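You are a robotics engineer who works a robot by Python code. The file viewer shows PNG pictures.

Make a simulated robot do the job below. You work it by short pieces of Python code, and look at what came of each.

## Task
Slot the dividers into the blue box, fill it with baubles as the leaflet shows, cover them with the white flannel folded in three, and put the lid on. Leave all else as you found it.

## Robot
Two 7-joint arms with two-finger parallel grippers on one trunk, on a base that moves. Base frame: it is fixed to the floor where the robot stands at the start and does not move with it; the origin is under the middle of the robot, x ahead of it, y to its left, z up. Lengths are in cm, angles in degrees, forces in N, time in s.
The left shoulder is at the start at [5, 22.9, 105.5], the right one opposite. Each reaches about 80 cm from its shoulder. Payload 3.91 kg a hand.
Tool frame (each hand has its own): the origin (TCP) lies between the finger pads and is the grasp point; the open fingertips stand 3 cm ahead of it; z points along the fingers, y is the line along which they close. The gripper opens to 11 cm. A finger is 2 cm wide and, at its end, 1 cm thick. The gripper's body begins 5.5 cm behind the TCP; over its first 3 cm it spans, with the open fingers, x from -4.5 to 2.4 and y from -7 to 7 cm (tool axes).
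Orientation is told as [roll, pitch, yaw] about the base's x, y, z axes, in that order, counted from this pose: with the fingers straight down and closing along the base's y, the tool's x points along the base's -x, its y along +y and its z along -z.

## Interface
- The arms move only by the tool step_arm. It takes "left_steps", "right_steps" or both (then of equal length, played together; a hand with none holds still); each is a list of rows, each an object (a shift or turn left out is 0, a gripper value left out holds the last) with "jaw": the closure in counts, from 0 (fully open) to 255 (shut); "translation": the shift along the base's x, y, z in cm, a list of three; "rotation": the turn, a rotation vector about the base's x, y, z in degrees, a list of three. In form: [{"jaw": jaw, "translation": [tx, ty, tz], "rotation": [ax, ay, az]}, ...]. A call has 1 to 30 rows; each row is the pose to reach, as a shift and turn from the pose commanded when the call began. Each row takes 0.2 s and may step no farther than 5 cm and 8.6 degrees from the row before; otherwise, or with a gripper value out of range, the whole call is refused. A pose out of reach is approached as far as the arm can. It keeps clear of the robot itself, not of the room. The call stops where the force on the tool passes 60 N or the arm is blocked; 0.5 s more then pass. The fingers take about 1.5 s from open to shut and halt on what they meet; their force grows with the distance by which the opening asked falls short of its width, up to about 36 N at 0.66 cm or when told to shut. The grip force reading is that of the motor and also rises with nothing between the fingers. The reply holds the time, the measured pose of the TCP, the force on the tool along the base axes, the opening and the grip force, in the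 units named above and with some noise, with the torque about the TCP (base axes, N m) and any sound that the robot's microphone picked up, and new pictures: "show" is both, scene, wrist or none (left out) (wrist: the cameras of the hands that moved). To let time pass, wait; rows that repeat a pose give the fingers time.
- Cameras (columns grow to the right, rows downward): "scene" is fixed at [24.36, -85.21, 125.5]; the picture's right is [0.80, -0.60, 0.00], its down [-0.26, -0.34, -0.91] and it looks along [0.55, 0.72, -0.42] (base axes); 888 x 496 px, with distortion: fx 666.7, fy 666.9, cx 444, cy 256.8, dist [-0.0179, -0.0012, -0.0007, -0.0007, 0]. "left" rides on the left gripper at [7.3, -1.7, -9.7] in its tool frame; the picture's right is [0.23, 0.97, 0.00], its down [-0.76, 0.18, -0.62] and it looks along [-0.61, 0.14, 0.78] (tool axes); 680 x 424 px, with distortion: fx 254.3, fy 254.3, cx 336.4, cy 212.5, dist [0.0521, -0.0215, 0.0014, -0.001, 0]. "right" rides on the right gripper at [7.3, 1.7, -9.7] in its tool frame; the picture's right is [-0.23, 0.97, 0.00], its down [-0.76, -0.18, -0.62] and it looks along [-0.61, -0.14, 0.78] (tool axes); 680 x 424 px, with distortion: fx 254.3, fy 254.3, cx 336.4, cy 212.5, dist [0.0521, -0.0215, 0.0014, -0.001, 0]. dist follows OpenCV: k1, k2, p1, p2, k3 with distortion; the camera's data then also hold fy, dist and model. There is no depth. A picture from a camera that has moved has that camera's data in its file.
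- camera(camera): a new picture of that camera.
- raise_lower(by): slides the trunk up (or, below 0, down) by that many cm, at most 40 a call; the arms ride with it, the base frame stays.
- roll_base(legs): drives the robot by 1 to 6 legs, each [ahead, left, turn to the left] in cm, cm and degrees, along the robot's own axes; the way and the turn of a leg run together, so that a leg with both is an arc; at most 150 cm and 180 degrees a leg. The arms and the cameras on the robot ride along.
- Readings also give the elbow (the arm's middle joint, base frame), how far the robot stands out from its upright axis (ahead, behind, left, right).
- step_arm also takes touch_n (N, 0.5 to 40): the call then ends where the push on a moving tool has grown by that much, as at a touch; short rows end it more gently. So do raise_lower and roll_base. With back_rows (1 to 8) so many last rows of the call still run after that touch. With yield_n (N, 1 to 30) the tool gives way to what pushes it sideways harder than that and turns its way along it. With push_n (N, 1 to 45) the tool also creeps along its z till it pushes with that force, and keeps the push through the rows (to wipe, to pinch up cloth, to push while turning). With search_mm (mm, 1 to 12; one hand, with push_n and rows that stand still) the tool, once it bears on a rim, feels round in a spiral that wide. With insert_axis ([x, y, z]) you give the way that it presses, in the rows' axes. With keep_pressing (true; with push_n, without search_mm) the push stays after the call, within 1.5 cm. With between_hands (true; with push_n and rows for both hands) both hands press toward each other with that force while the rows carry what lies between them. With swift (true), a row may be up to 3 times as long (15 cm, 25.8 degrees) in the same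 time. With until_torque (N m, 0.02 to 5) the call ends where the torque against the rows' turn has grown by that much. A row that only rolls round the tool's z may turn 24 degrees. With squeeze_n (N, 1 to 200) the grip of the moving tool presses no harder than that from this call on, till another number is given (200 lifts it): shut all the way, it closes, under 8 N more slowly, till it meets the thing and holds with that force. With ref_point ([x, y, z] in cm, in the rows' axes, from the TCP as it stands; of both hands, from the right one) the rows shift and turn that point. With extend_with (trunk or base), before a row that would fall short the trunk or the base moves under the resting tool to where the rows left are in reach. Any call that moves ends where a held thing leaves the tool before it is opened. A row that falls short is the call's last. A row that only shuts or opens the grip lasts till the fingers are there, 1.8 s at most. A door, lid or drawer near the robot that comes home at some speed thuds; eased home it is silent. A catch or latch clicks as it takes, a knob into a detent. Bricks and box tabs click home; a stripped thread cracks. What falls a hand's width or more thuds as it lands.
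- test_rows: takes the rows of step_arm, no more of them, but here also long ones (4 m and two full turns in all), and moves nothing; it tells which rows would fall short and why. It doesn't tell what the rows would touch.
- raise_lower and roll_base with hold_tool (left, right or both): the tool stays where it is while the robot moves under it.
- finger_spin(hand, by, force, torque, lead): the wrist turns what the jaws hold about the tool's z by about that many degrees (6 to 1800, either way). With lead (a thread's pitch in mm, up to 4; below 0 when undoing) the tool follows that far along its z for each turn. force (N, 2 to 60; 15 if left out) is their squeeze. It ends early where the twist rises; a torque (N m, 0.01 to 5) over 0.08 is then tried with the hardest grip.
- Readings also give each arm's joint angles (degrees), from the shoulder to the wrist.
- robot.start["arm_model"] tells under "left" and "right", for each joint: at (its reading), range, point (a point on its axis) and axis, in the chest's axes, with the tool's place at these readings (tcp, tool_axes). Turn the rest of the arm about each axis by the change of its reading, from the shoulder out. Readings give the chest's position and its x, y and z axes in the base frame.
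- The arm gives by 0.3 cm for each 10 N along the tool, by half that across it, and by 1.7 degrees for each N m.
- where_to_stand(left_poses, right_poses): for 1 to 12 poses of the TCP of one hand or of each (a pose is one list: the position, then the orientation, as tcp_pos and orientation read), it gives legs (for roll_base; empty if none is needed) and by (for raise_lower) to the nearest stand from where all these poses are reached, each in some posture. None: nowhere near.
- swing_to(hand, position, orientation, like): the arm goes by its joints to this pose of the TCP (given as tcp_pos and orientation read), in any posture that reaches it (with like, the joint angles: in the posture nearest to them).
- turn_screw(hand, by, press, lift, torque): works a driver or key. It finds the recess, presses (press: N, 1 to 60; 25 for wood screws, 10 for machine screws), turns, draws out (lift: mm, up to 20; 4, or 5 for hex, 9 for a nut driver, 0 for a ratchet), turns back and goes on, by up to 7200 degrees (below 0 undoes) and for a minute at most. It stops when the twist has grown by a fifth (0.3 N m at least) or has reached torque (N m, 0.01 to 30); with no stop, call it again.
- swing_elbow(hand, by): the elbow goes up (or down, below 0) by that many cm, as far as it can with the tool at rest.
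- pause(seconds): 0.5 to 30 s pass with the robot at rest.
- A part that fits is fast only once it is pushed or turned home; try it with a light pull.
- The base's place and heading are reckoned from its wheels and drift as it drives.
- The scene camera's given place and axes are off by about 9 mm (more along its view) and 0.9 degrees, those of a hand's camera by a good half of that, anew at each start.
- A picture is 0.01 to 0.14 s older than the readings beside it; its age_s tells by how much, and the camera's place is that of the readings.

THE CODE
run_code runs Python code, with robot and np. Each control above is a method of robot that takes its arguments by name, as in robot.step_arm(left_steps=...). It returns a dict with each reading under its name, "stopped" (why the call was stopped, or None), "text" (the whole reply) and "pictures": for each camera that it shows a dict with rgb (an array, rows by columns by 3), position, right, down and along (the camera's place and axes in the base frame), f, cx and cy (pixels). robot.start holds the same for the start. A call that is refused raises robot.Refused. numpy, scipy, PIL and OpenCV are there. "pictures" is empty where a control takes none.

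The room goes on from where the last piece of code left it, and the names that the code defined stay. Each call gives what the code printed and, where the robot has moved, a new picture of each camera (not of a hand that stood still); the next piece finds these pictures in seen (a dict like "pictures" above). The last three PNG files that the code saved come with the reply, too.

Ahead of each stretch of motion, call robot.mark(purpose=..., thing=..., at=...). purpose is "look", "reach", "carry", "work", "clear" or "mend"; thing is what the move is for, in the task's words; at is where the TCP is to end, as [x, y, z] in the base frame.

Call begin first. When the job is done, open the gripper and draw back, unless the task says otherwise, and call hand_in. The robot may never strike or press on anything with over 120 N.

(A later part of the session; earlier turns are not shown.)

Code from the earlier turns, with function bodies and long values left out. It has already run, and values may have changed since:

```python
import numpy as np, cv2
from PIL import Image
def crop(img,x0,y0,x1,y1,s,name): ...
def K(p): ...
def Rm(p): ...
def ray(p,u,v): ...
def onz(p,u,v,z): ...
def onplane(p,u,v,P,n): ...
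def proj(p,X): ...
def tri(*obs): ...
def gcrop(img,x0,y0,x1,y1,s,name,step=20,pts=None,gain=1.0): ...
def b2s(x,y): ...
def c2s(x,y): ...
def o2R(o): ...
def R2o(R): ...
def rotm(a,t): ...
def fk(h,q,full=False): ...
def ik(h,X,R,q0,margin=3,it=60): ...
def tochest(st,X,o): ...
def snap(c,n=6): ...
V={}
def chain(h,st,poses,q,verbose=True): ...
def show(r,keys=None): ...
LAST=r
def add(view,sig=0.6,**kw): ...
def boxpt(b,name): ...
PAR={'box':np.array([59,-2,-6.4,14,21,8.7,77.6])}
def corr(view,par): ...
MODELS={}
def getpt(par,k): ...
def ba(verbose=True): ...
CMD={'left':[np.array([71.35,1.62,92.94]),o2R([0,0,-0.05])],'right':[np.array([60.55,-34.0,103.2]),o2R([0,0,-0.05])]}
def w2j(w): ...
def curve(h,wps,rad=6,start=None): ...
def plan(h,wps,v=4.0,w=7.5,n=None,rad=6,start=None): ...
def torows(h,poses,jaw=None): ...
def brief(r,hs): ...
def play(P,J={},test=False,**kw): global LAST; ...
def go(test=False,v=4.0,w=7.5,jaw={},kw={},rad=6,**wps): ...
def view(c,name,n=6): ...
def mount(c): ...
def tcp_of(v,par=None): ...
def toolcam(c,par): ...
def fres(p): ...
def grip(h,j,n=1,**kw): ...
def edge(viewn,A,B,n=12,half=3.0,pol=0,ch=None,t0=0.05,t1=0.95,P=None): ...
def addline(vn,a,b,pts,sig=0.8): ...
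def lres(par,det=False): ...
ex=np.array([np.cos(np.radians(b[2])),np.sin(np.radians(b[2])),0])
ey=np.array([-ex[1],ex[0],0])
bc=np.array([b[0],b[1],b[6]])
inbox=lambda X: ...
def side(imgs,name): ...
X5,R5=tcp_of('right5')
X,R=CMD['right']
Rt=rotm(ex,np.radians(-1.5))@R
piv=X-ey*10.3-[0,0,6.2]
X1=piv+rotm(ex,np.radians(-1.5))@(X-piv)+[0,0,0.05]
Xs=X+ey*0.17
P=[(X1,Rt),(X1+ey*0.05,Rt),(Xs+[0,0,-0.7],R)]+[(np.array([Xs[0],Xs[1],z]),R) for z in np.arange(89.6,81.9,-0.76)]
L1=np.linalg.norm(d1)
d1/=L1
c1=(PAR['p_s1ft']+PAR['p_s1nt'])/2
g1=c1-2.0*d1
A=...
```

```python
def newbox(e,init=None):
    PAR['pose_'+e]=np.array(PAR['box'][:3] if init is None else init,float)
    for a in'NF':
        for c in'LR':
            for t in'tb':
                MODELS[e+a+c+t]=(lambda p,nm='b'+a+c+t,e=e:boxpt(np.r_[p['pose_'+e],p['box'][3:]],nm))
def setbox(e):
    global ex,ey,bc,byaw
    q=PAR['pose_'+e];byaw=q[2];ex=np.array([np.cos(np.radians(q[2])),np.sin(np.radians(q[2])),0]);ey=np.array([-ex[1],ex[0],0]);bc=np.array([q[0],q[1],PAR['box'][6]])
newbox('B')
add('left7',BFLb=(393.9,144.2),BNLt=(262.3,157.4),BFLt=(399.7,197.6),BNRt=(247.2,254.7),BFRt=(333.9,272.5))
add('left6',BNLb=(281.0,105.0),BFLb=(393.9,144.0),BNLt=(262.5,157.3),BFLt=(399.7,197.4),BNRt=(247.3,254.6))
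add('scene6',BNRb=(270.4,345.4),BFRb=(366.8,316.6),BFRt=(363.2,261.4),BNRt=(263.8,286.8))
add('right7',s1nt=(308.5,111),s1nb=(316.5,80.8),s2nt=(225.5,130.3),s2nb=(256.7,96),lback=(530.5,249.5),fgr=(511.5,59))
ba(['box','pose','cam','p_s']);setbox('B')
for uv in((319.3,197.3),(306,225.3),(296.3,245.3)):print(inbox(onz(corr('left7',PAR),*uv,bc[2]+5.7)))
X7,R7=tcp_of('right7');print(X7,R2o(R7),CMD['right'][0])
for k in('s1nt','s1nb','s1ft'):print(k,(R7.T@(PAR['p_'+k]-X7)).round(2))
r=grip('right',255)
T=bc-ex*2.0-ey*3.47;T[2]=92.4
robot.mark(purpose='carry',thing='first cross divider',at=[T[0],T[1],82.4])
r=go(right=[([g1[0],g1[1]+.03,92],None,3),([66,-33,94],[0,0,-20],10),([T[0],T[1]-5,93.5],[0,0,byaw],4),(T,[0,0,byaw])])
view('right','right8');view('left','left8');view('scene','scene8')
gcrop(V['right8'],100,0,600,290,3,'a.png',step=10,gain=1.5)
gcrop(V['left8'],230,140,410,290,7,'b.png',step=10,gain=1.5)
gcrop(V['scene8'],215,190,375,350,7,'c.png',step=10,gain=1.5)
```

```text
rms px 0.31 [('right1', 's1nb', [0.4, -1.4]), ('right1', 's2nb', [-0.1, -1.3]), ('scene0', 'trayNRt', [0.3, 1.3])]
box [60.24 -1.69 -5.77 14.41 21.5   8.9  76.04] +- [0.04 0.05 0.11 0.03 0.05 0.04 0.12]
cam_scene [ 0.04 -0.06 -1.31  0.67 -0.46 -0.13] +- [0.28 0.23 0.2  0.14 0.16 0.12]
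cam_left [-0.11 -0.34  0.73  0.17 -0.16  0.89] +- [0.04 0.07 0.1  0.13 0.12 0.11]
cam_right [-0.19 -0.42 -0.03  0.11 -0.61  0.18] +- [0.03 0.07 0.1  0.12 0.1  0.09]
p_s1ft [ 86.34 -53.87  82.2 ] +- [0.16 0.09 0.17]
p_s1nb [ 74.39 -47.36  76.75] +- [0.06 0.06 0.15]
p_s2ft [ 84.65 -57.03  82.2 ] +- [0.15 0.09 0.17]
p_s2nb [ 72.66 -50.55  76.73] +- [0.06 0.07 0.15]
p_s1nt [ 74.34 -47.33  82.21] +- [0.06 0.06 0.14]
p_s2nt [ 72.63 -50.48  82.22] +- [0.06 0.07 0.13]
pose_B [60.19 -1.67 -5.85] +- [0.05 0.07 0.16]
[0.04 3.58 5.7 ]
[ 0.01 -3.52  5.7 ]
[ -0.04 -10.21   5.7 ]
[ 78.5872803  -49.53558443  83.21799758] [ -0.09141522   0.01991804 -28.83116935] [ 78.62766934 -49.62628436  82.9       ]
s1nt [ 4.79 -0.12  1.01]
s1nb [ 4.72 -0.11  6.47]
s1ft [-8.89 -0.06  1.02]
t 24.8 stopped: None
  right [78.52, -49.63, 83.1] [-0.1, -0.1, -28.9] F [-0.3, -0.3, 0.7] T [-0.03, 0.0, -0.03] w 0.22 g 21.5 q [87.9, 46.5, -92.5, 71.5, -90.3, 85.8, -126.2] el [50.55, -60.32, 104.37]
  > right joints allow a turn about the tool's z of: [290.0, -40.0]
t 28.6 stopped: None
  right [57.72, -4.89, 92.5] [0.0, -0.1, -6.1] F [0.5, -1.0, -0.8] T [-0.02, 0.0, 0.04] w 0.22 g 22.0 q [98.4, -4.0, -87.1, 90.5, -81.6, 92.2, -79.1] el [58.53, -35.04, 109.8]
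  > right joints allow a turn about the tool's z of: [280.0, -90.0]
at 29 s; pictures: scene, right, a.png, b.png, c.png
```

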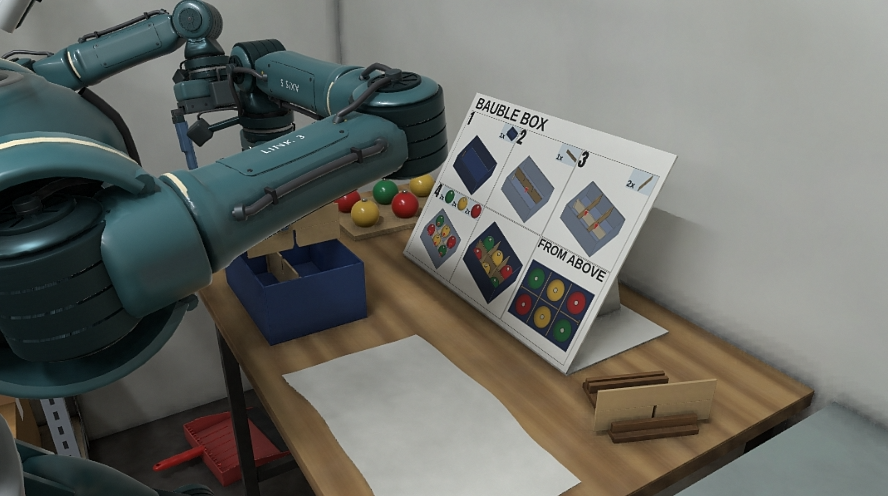

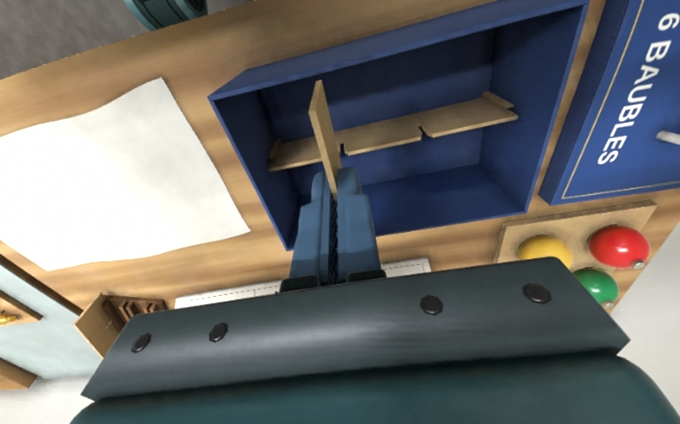

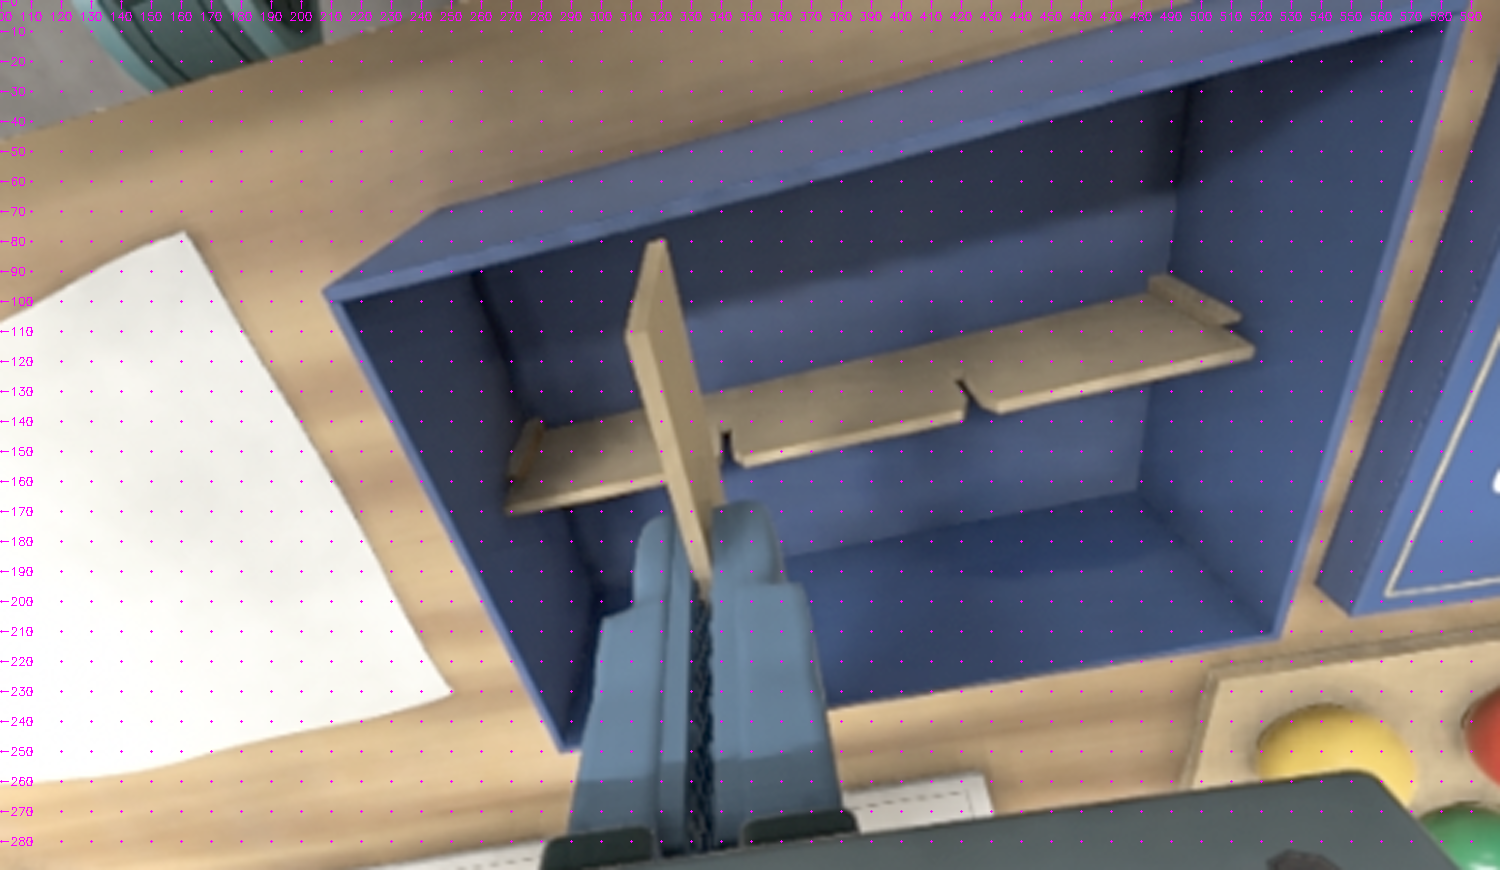

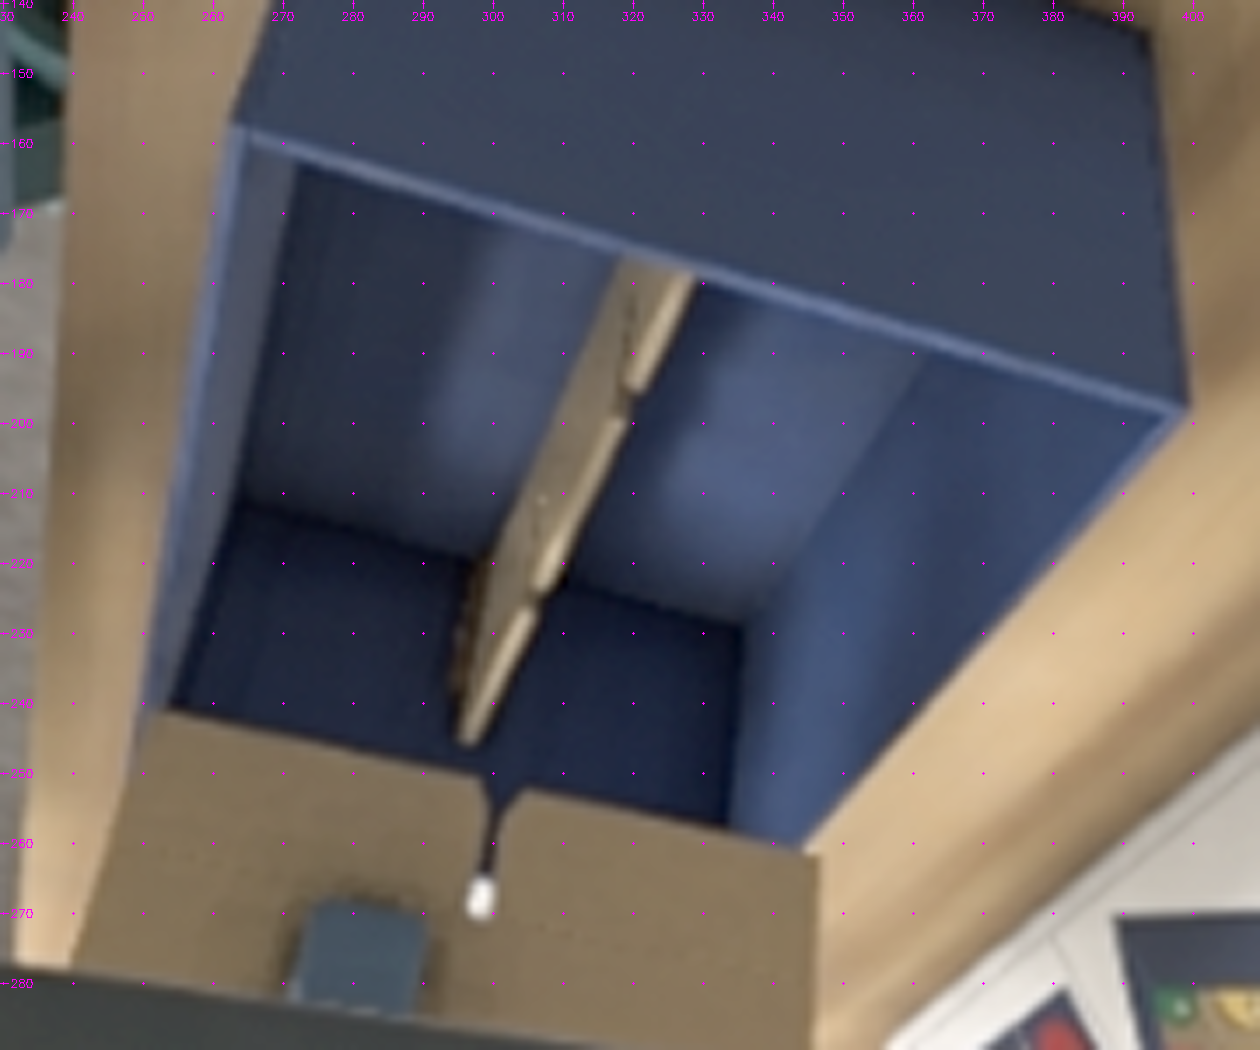

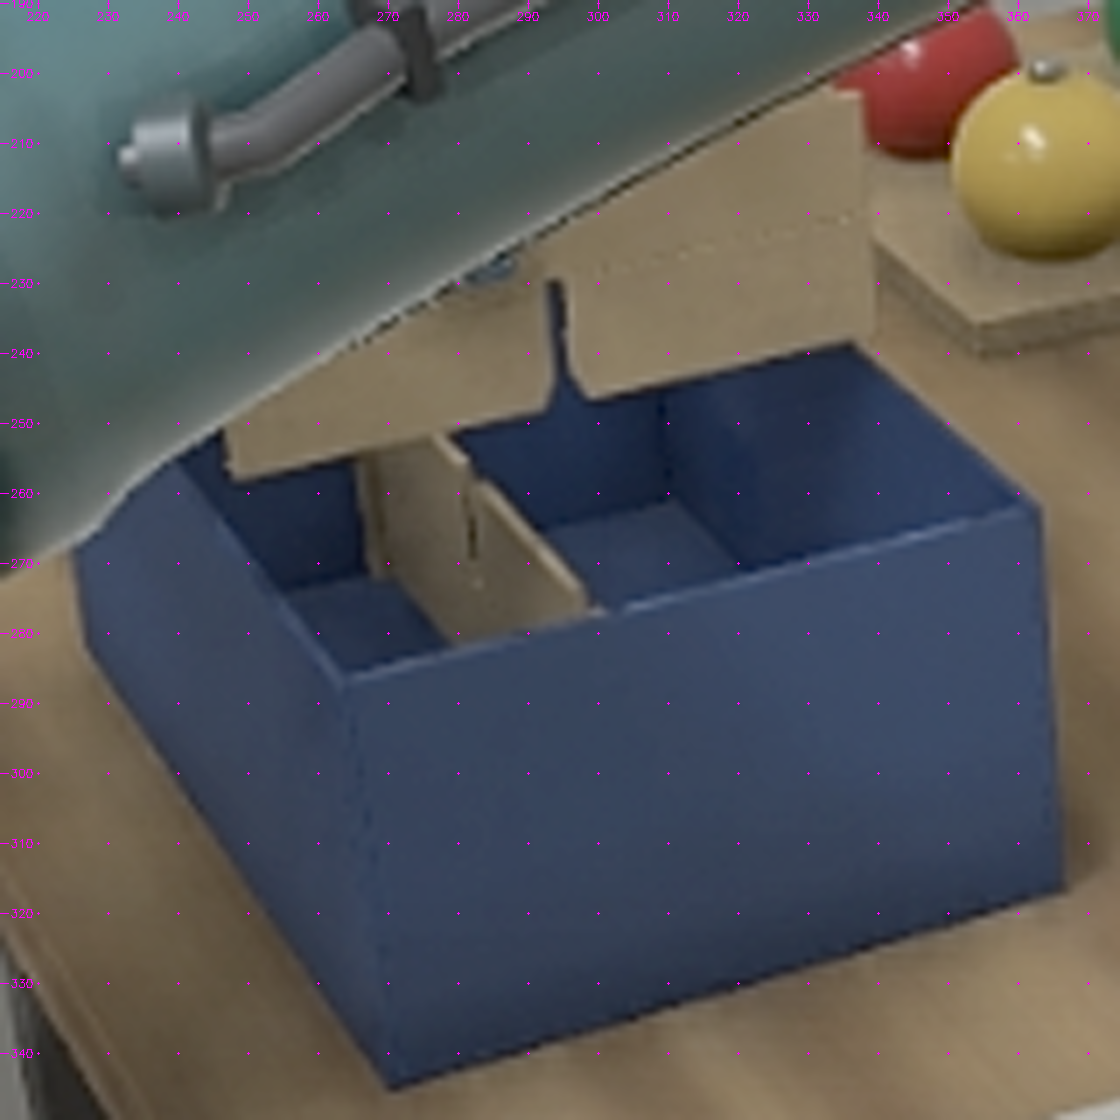

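```python
add('right8',BNRt=(207,96),BNRb=(246,69.3),BFRt=(286.8,250.5),BFLt=(526.3,212.3),cNL=(161.3,76.3),cFL=(250.7,230.5),lidFRl=(562,198.3),trayNRt=(505.5,225.7))
add('left8',BFLb=(393.9,144.2),BNLt=(262.3,157.4),BFLt=(399.7,197.6),BNLb=(281.0,105.0))
ba(['box','pose','cam']);setbox('B')
X8,R8=tcp_of('right8');print(X8,R2o(R8),'in box',inbox(X8),'cmd',inbox(CMD['right'][0]))
def held(vn,uv,X,R): return inbox(onplane(corr(vn,PAR),*uv,X,R[:,1]))
for vn,nm,uv in(('right8','near top',(311.6,111.2)),('right8','near bot',(318.8,79.7)),('left8','slot top',(298.1,270.3)),('left8','slot mouth',(301.3,251.4)),('left8','near bot',(250.7,240.8)),('left8','far bot',(346.8,261.8)),('scene8','slot top',(293.7,229.6)),('scene8','slot mouth',(295.8,247.5)),('scene8','near bot',(248,258.3)),('scene8','far bot',(339.5,237.7))):
    print(vn,nm,held(vn,uv,X8,R8))
for nm,uv in(('slot R bottom',(341.7,143.5)),('slot L bottom',(419.3,126)),('top R',(269,170.5)),('top L',(517,117.3))):
    print(nm,inbox(onplane(corr('right8',PAR),*uv,bc-ex*0.13,ex)))
```

```text
rms px 0.31 [('right1', 's1nb', [0.4, -1.4]), ('right1', 's2nb', [-0.1, -1.4]), ('scene0', 'trayNRt', [0.2, 1.3])]
box [60.23 -1.68 -5.81 14.42 21.49  8.9  76.04] +- [0.04 0.05 0.1  0.03 0.04 0.04 0.11]
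cam_scene [ 0.06 -0.13 -1.38  0.71 -0.45 -0.1 ] +- [0.27 0.22 0.19 0.13 0.15 0.11]
cam_left [-0.09 -0.32  0.71  0.12 -0.1   0.86] +- [0.04 0.07 0.1  0.11 0.11 0.1 ]
cam_right [-0.18 -0.41 -0.05  0.09 -0.57  0.22] +- [0.03 0.07 0.1  0.11 0.09 0.08]
pose_B [60.16 -1.65 -5.89] +- [0.04 0.05 0.12]
[57.72669339 -5.05505736 92.58518192] [-0.0191874   0.01118541 -5.98241357] in box [-2.07 -3.64 16.55] cmd [-1.97 -3.49 16.36]
right8 near top [-6.84 -3.63 15.63]
right8 near bot [-6.8  -3.63  9.89]
left8 slot top [-0.04 -3.64 12.86]
left8 slot mouth [-0.04 -3.64 10.04]
left8 near bot [-6.95 -3.63 10.08]
left8 far bot [ 6.81 -3.66 10.11]
scene8 slot top [-0.02 -3.64 12.83]
scene8 slot mouth [ 0.01 -3.64 10.05]
scene8 near bot [-6.88 -3.63 10.07]
scene8 far bot [ 6.75 -3.65 10.01]
slot R bottom [-0.13 -3.59  3.67]
slot L bottom [-0.13  3.42  3.59]
top R [ -0.13 -10.2    6.07]
top L [-0.13 10.07  6.02]
at 29 s; pictures: none, as the robot has not moved
```

```python
T1=CMD['right'][0]+ex*0.04+ey*0.09;R=CMD['right'][1]
robot.mark(purpose='carry',thing='first cross divider',at=[T1[0],T1[1],82.6])
P=[(np.array([T1[0],T1[1],z]),R) for z in np.linspace(91.9,82.1,14)]
r=play({'right':P},touch_n=5)
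view('right','right9');view('left','left9');view('scene','scene9')
gcrop(V['left9'],230,140,410,290,7,'b.png',step=10,gain=1.5)
gcrop(V['right9'],150,0,550,290,3,'a.png',step=10,gain=1.7)
```

```text
t 33.4 stopped: stopped in row 14 (right hand): the force on the tool changed by as much as was asked; the commanded pose now lies on the row's line, as far along as the tool got
  right [57.83, -4.81, 82.46] [0.0, -0.2, -6.1] F [-0.5, -0.3, -0.8] T [-0.01, 0.0, 0.03] w 0.22 g 22.6 q [89.5, -4.6, -96.4, 90.8, -90.6, 83.6, -78.5] el [58.52, -34.74, 105.2]
  > right joints allow a turn about the tool's z of: [250.0, -90.0]
  > stopped in row 14 (right hand): the force on the tool changed by as much as was asked; the commanded pose now lies on the row's line, as far along as the tool got
  (resynced right )
at 33 s; pictures: scene, right, b.png, a.png
```

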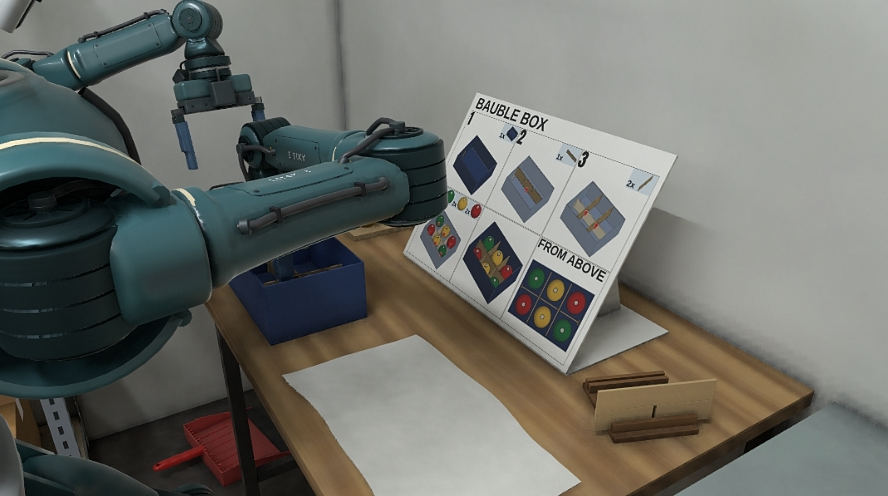

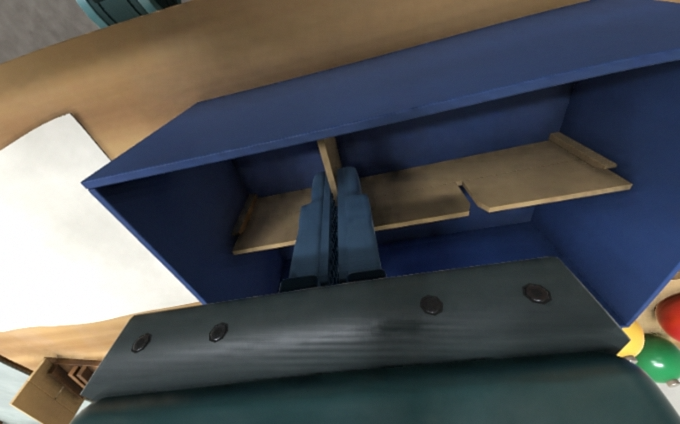

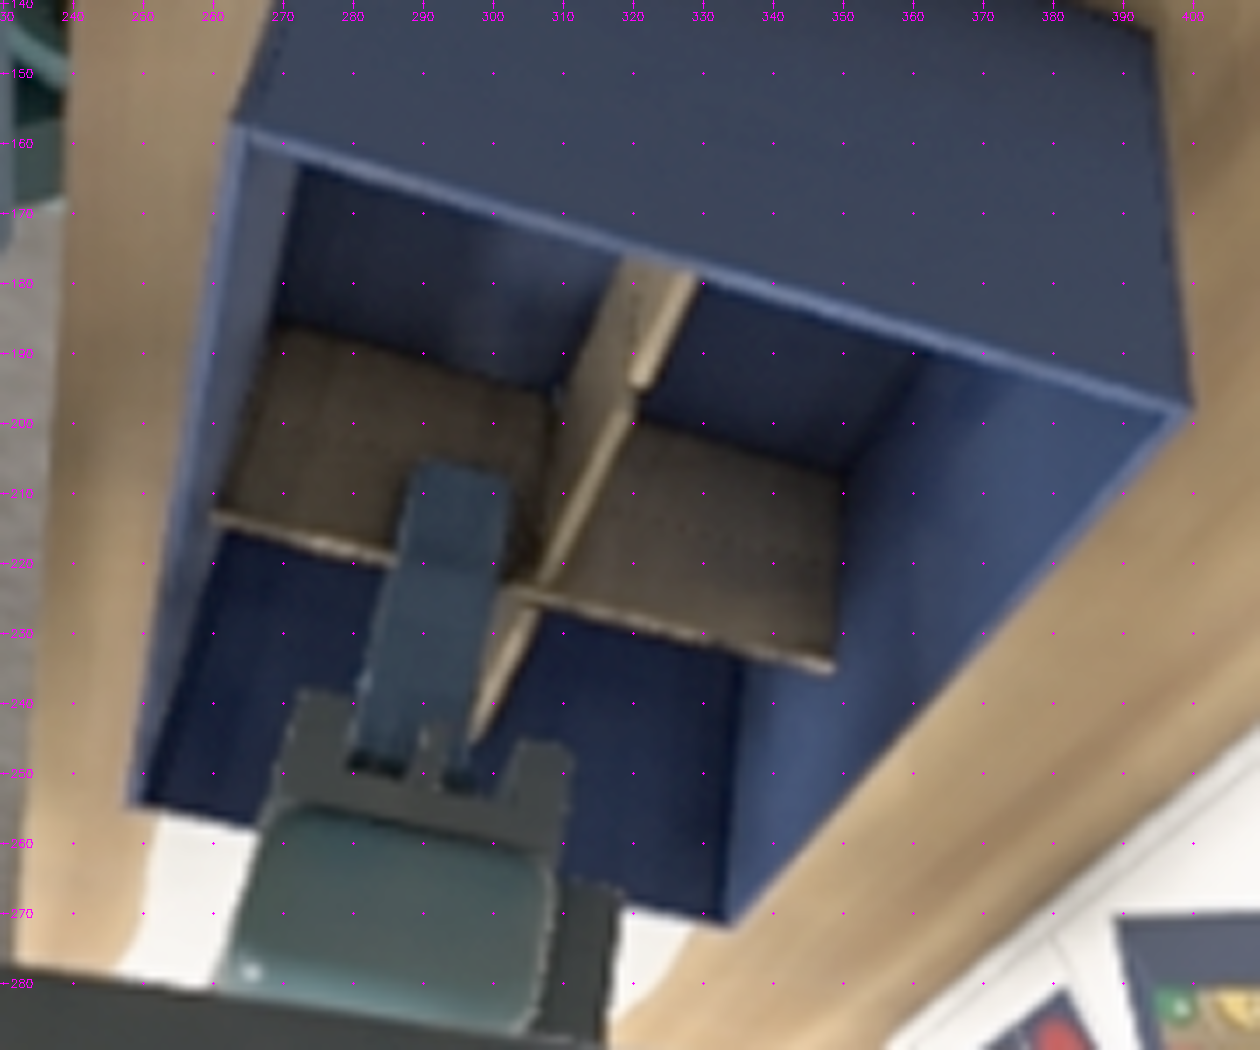

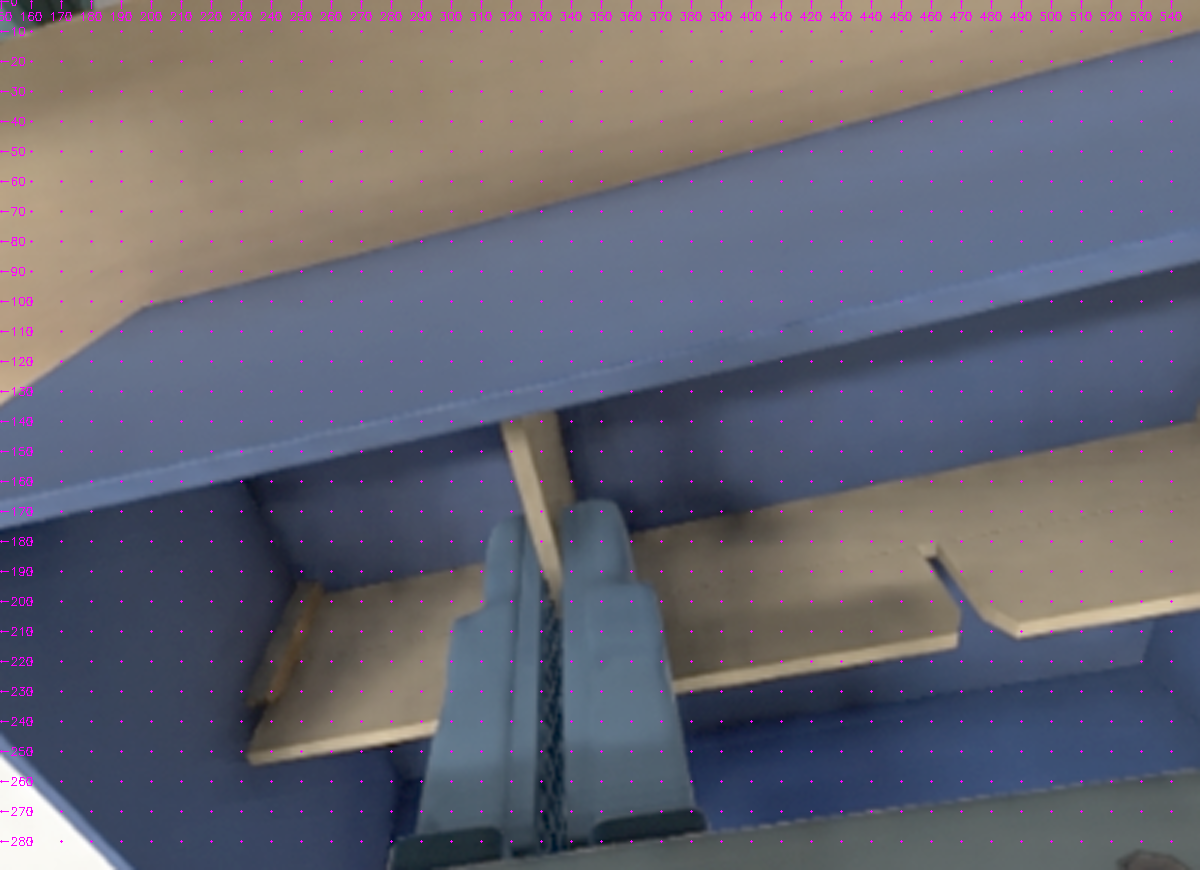

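```python
CMD['right']=[np.array([T1[0],T1[1],82.45]),R]
robot.mark(purpose='clear',thing='first cross divider',at=[T1[0],T1[1],91])
r=grip('right',w2j(2.2))
c2=(PAR['p_s2ft']+PAR['p_s2nt'])/2;g2=c2-2.0*d1;print(g2)
robot.mark(purpose='reach',thing='second cross divider',at=[g2[0],g2[1],82.9])
r=go(right=[([T1[0],T1[1],92],None,3),([65,-32,93],[0,0,-18],10),([g2[0],g2[1]-.03,90],[0,0,-28.5],3),([g2[0],g2[1]-.03,82.9],None)])
view('right','right10');view('left','left10')
X,Rr_=tcp_of('right10')
for k in('s2nt','s2ft'):print(k,(Rr_.T@(PAR['p_'+k]-X)).round(2))
print(proj(corr('right10',PAR),[PAR['p_s2nt'],PAR['p_s2nb']]))
gcrop(V['right10'],260,60,420,290,4,'a.png',step=10)
gcrop(V['left10'],230,140,410,290,7,'b.png',step=10,gain=1.5)
```

```text
t 34.0 stopped: None
  right [57.83, -4.82, 82.46] [0.0, -0.2, -6.1] F [0.0, 0.1, -1.4] T [0.0, -0.02, 0.0] w 2.21 g 0.1 q [89.5, -4.6, -96.5, 90.9, -90.7, 83.6, -78.5] el [58.52, -34.74, 105.2]
  > right joints allow a turn about the tool's z of: [250.0, -90.0]
[ 76.88609394 -52.80939286  82.2041595 ]
t 38.2 stopped: None
  right [76.63, -52.83, 83.12] [0.2, -0.1, -28.5] F [0.0, -0.4, 0.2] T [-0.01, -0.03, 0.01] w 2.21 g 0.0 q [87.5, 52.4, -91.9, 75.0, -90.4, 85.7, -129.0] el [48.16, -62.56, 104.55]
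  > right joints allow a turn about the tool's z of: [300.0, -40.0]
s2nt [4.61 0.11 0.96]
s2ft [-9.11  0.07  1.01]
[[315.50908556 114.29939809]
 [320.04117198  83.556553  ]]
at 38 s; pictures: scene, right, a.png, b.png
```

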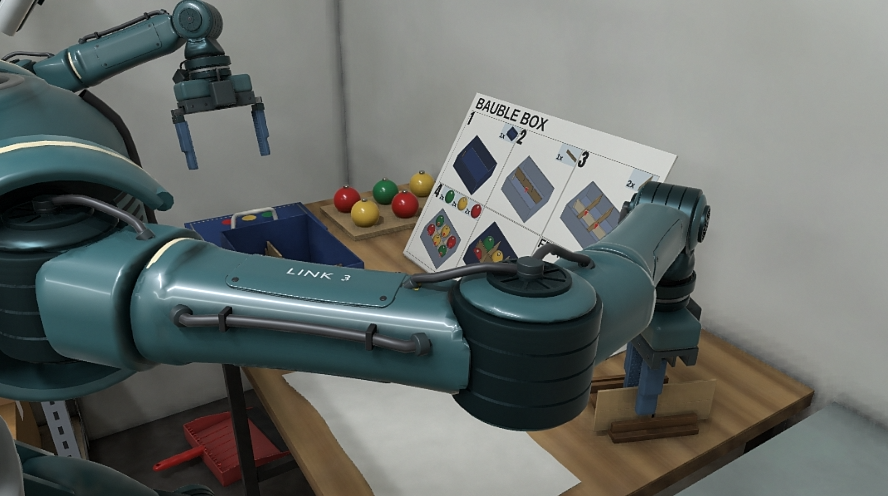

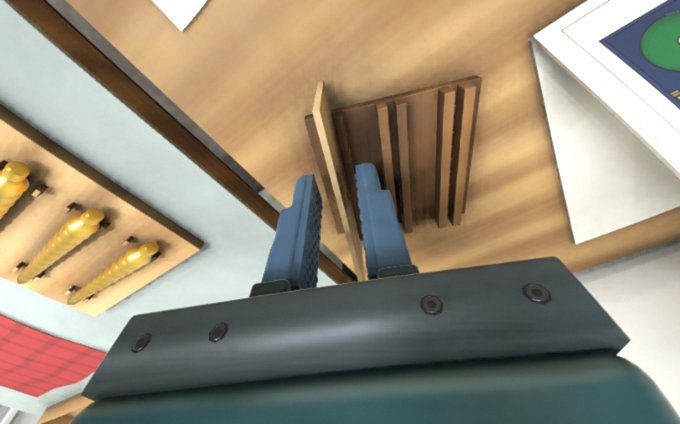

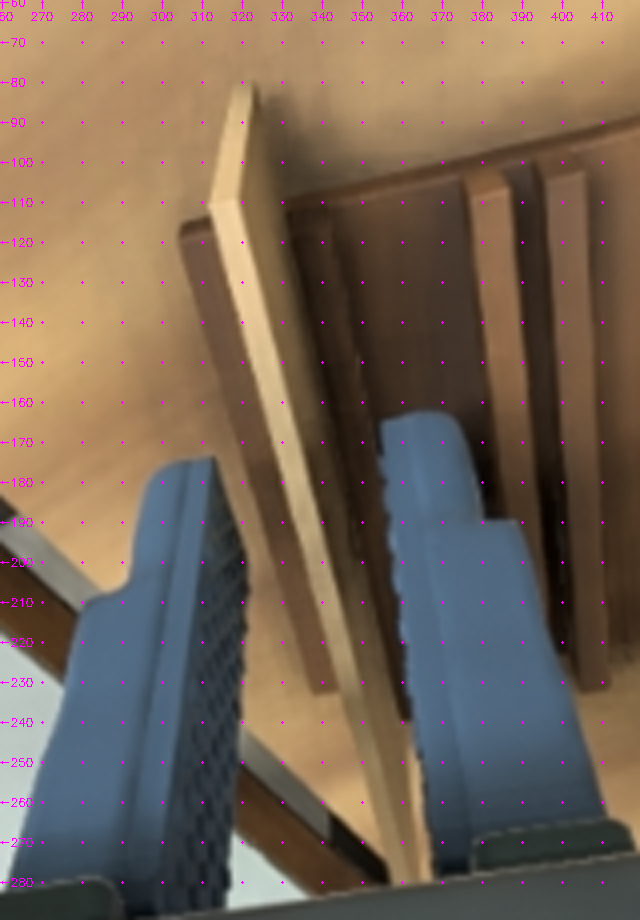

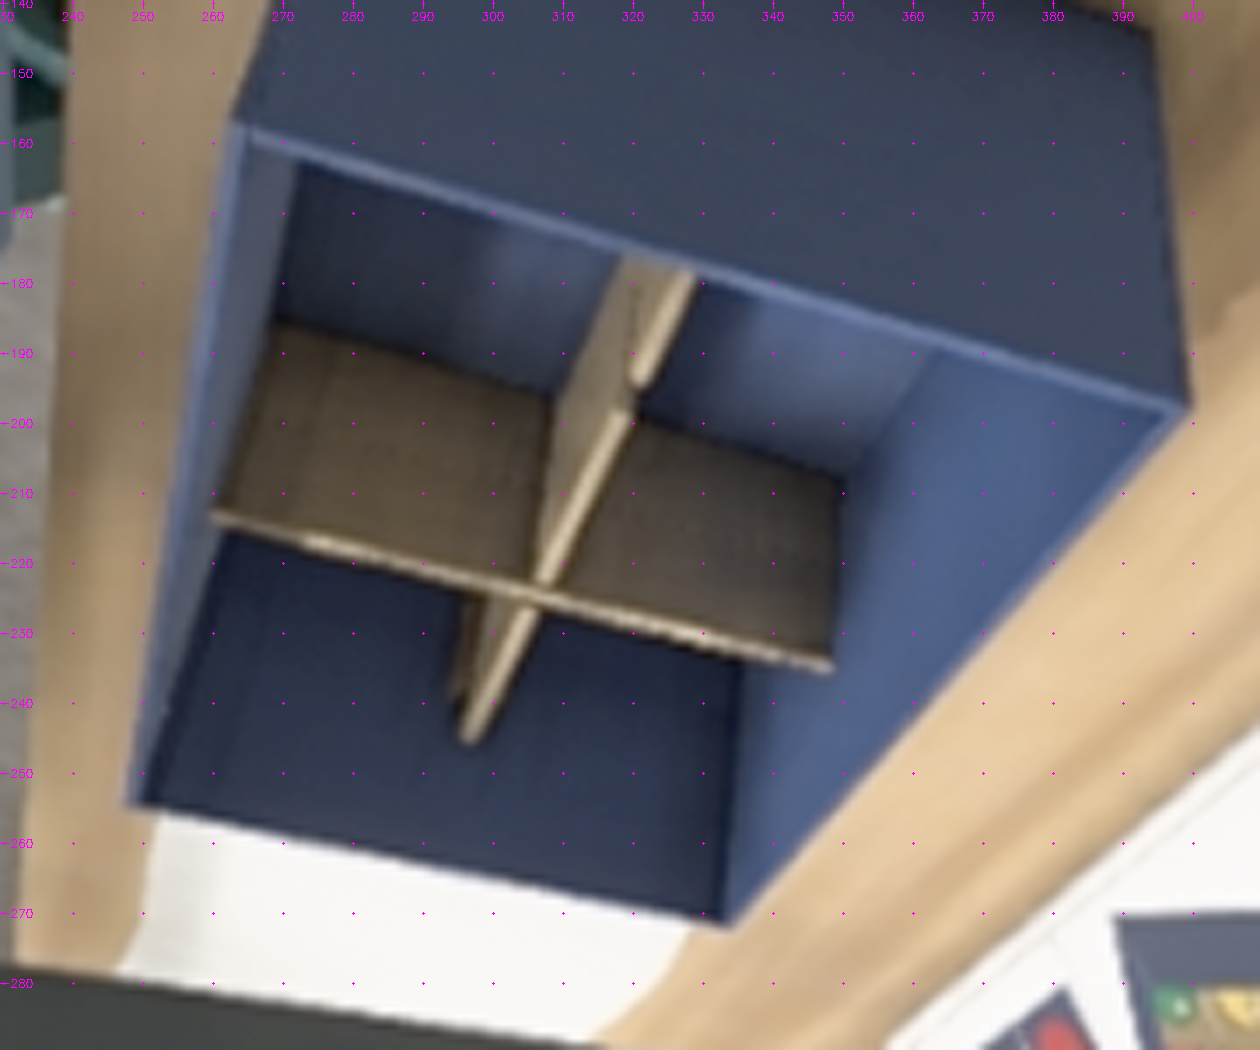

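```python
r=grip('right',255)
T2=T1+ey*7.05;T2[2]=92.4
robot.mark(purpose='carry',thing='second cross divider',at=[T2[0],T2[1],82.5])
r=go(right=[([g2[0],g2[1]-.03,91],None,3),([65,-33,94],[0,0,-20],10),([T2[0],T2[1]-5,93.5],[0,0,-5.85],4),(T2,[0,0,-5.85])])
view('right','right11');view('left','left11');view('scene','scene11')
gcrop(V['right11'],100,0,600,290,3,'a.png',step=10,gain=1.5)
gcrop(V['left11'],230,140,410,290,7,'b.png',step=10,gain=1.5)
gcrop(V['scene11'],215,190,375,350,7,'c.png',step=10,gain=1.5)
```

```text
t 39.5 stopped: None
  right [76.74, -52.81, 83.2] [0.2, -0.1, -28.5] F [0.2, 0.5, 0.3] T [-0.01, 0.01, -0.04] w 0.18 g 21.9 q [87.5, 52.5, -91.9, 75.0, -90.4, 85.7, -129.0] el [48.16, -62.56, 104.55]
  > right joints allow a turn about the tool's z of: [300.0, -40.0]
t 43.7 stopped: None
  right [58.53, 2.18, 92.58] [0.0, 0.1, -6.1] F [-0.9, -0.9, 0.8] T [-0.05, 0.0, -0.01] w 0.18 g 22.1 q [98.6, -17.8, -87.1, 71.7, -82.2, 92.9, -84.2] el [56.24, -27.79, 109.8]
  > right joints allow a turn about the tool's z of: [260.0, -80.0]
at 44 s; pictures: scene, right, a.png, b.png, c.png
```

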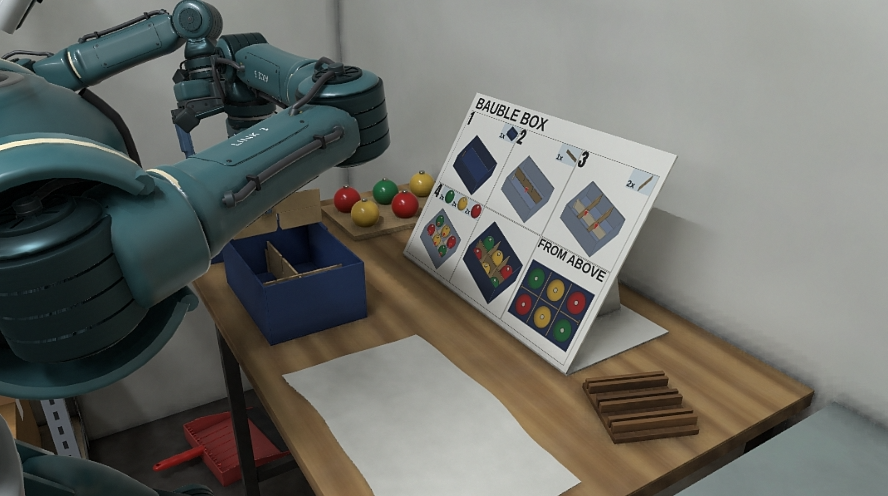

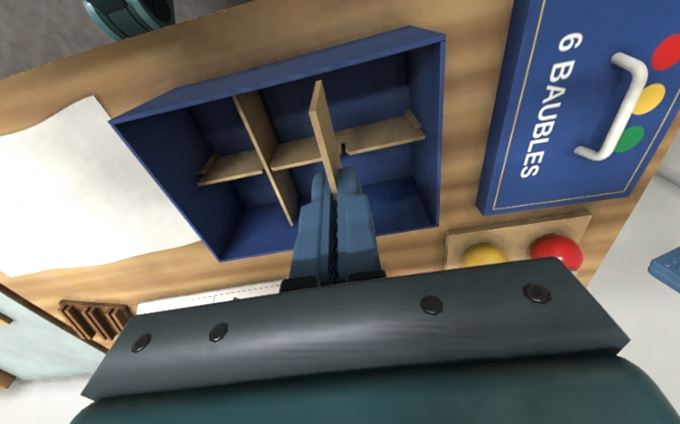

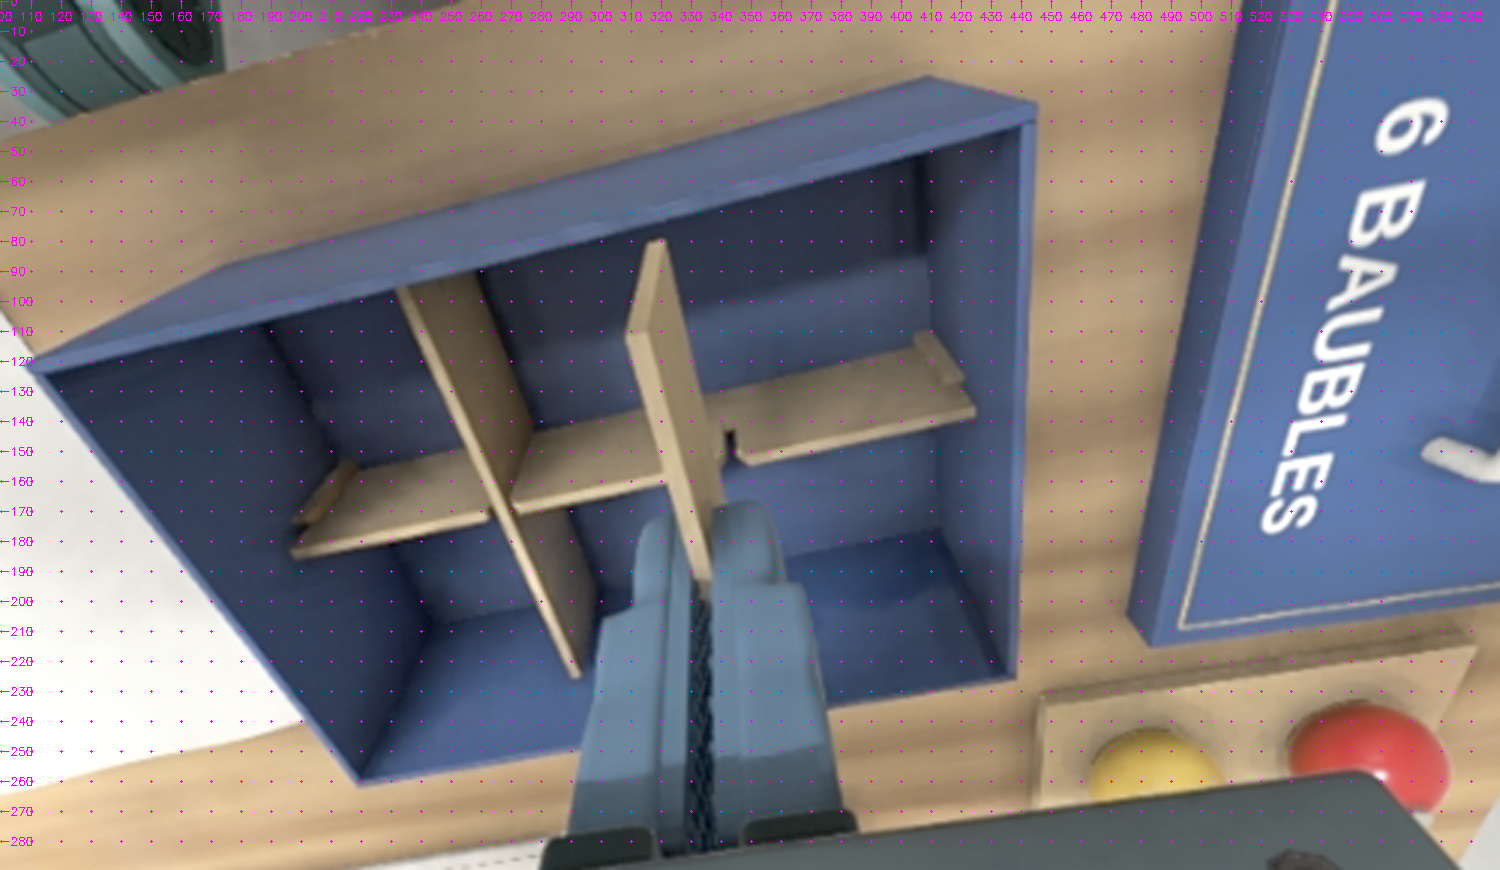

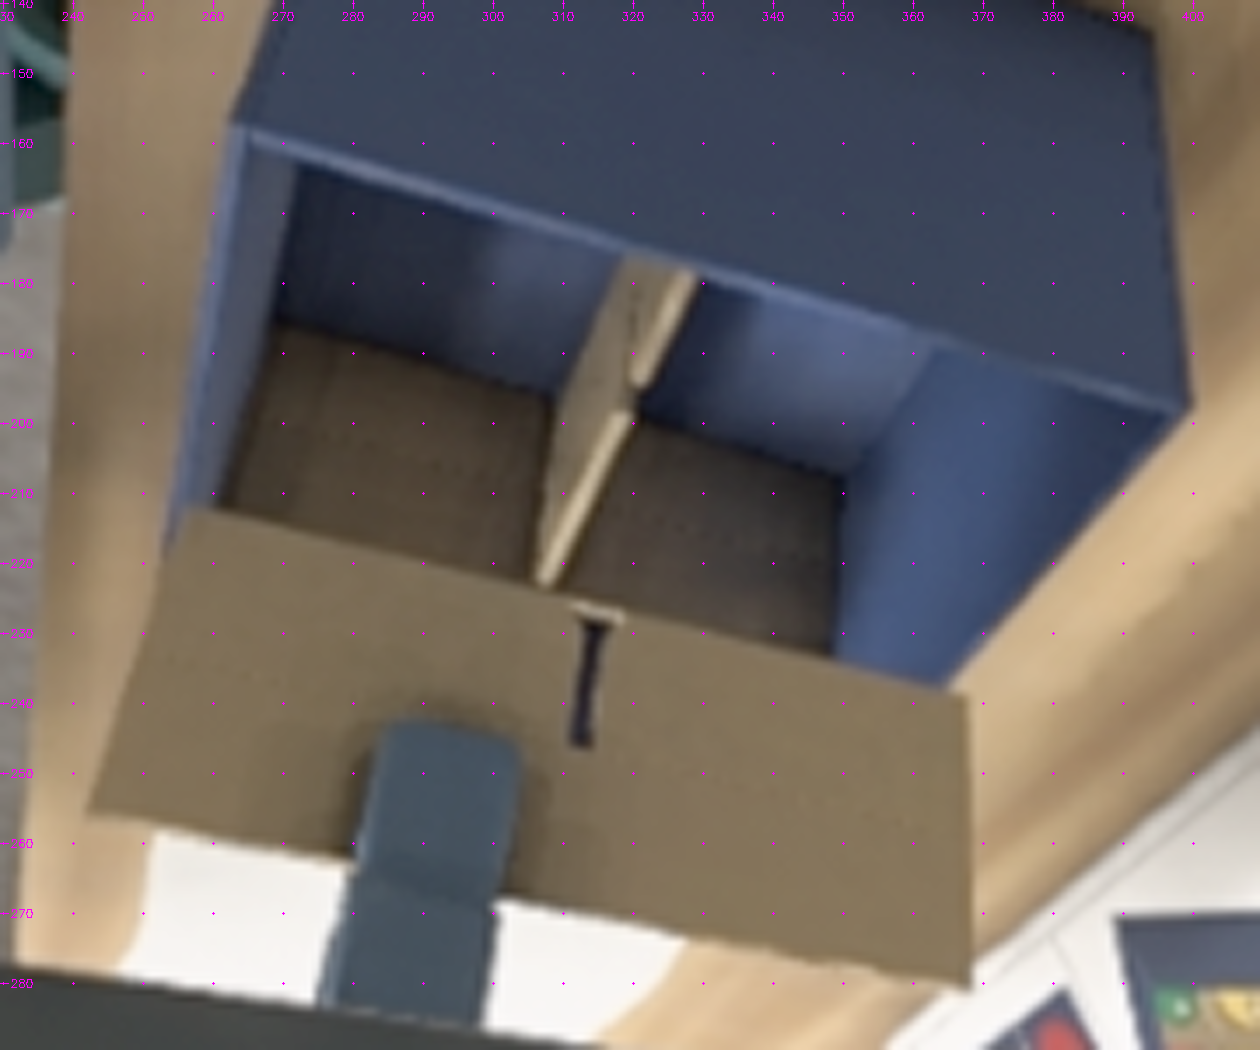

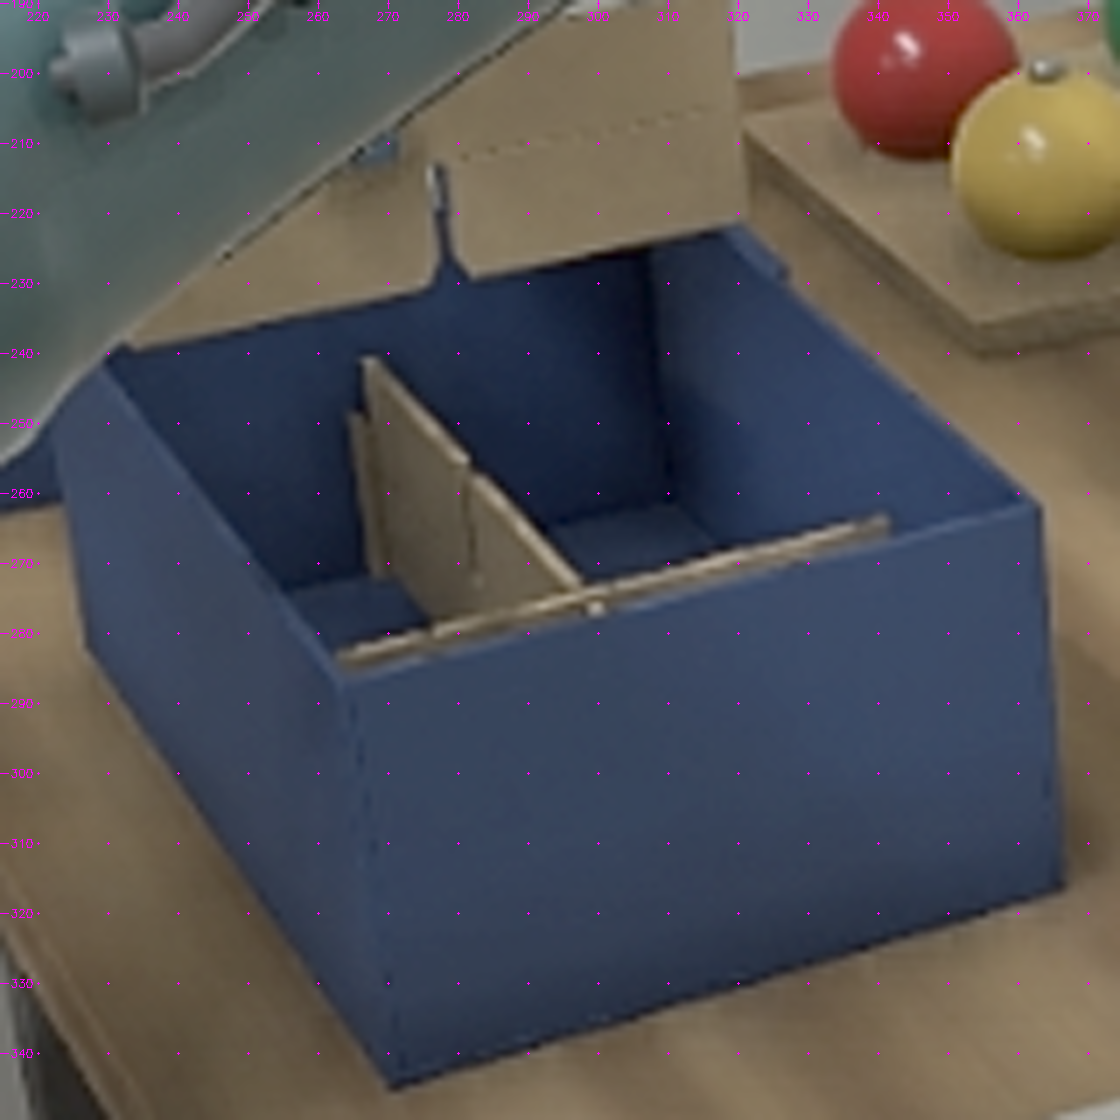

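```python
T2=CMD['right'][0]+ex*0.02+ey*0.17;R=CMD['right'][1]
robot.mark(purpose='carry',thing='second cross divider',at=[T2[0],T2[1],82.5])
P=[(np.array([T2[0],T2[1],z]),R) for z in np.linspace(91.9,82.1,14)]
r=play({'right':P},touch_n=5)
view('right','right12');view('left','left12');view('scene','scene12')
gcrop(V['left12'],230,140,410,290,7,'b.png',step=10,gain=1.5)
gcrop(V['left12'],470,10,680,230,5,'a.png',step=10,gain=1.1)
```

```text
t 48.6 stopped: stopped in row 14 (right hand): the force on the tool changed by as much as was asked; the commanded pose now lies on the row's line, as far along as the tool got
  right [58.53, 2.35, 82.69] [-0.1, -0.1, -6.1] F [0.3, -0.2, 1.6] T [-0.01, -0.07, 0.02] w 0.18 g 21.8 q [89.3, -18.6, -96.5, 71.8, -88.8, 83.9, -83.7] el [56.55, -27.54, 104.92]
  > right joints allow a turn about the tool's z of: [260.0, -80.0]
  > stopped in row 14 (right hand): the force on the tool changed by as much as was asked; the commanded pose now lies on the row's line, as far along as the tool got
  (resynced right )
at 49 s; pictures: scene, right, b.png, a.png
```

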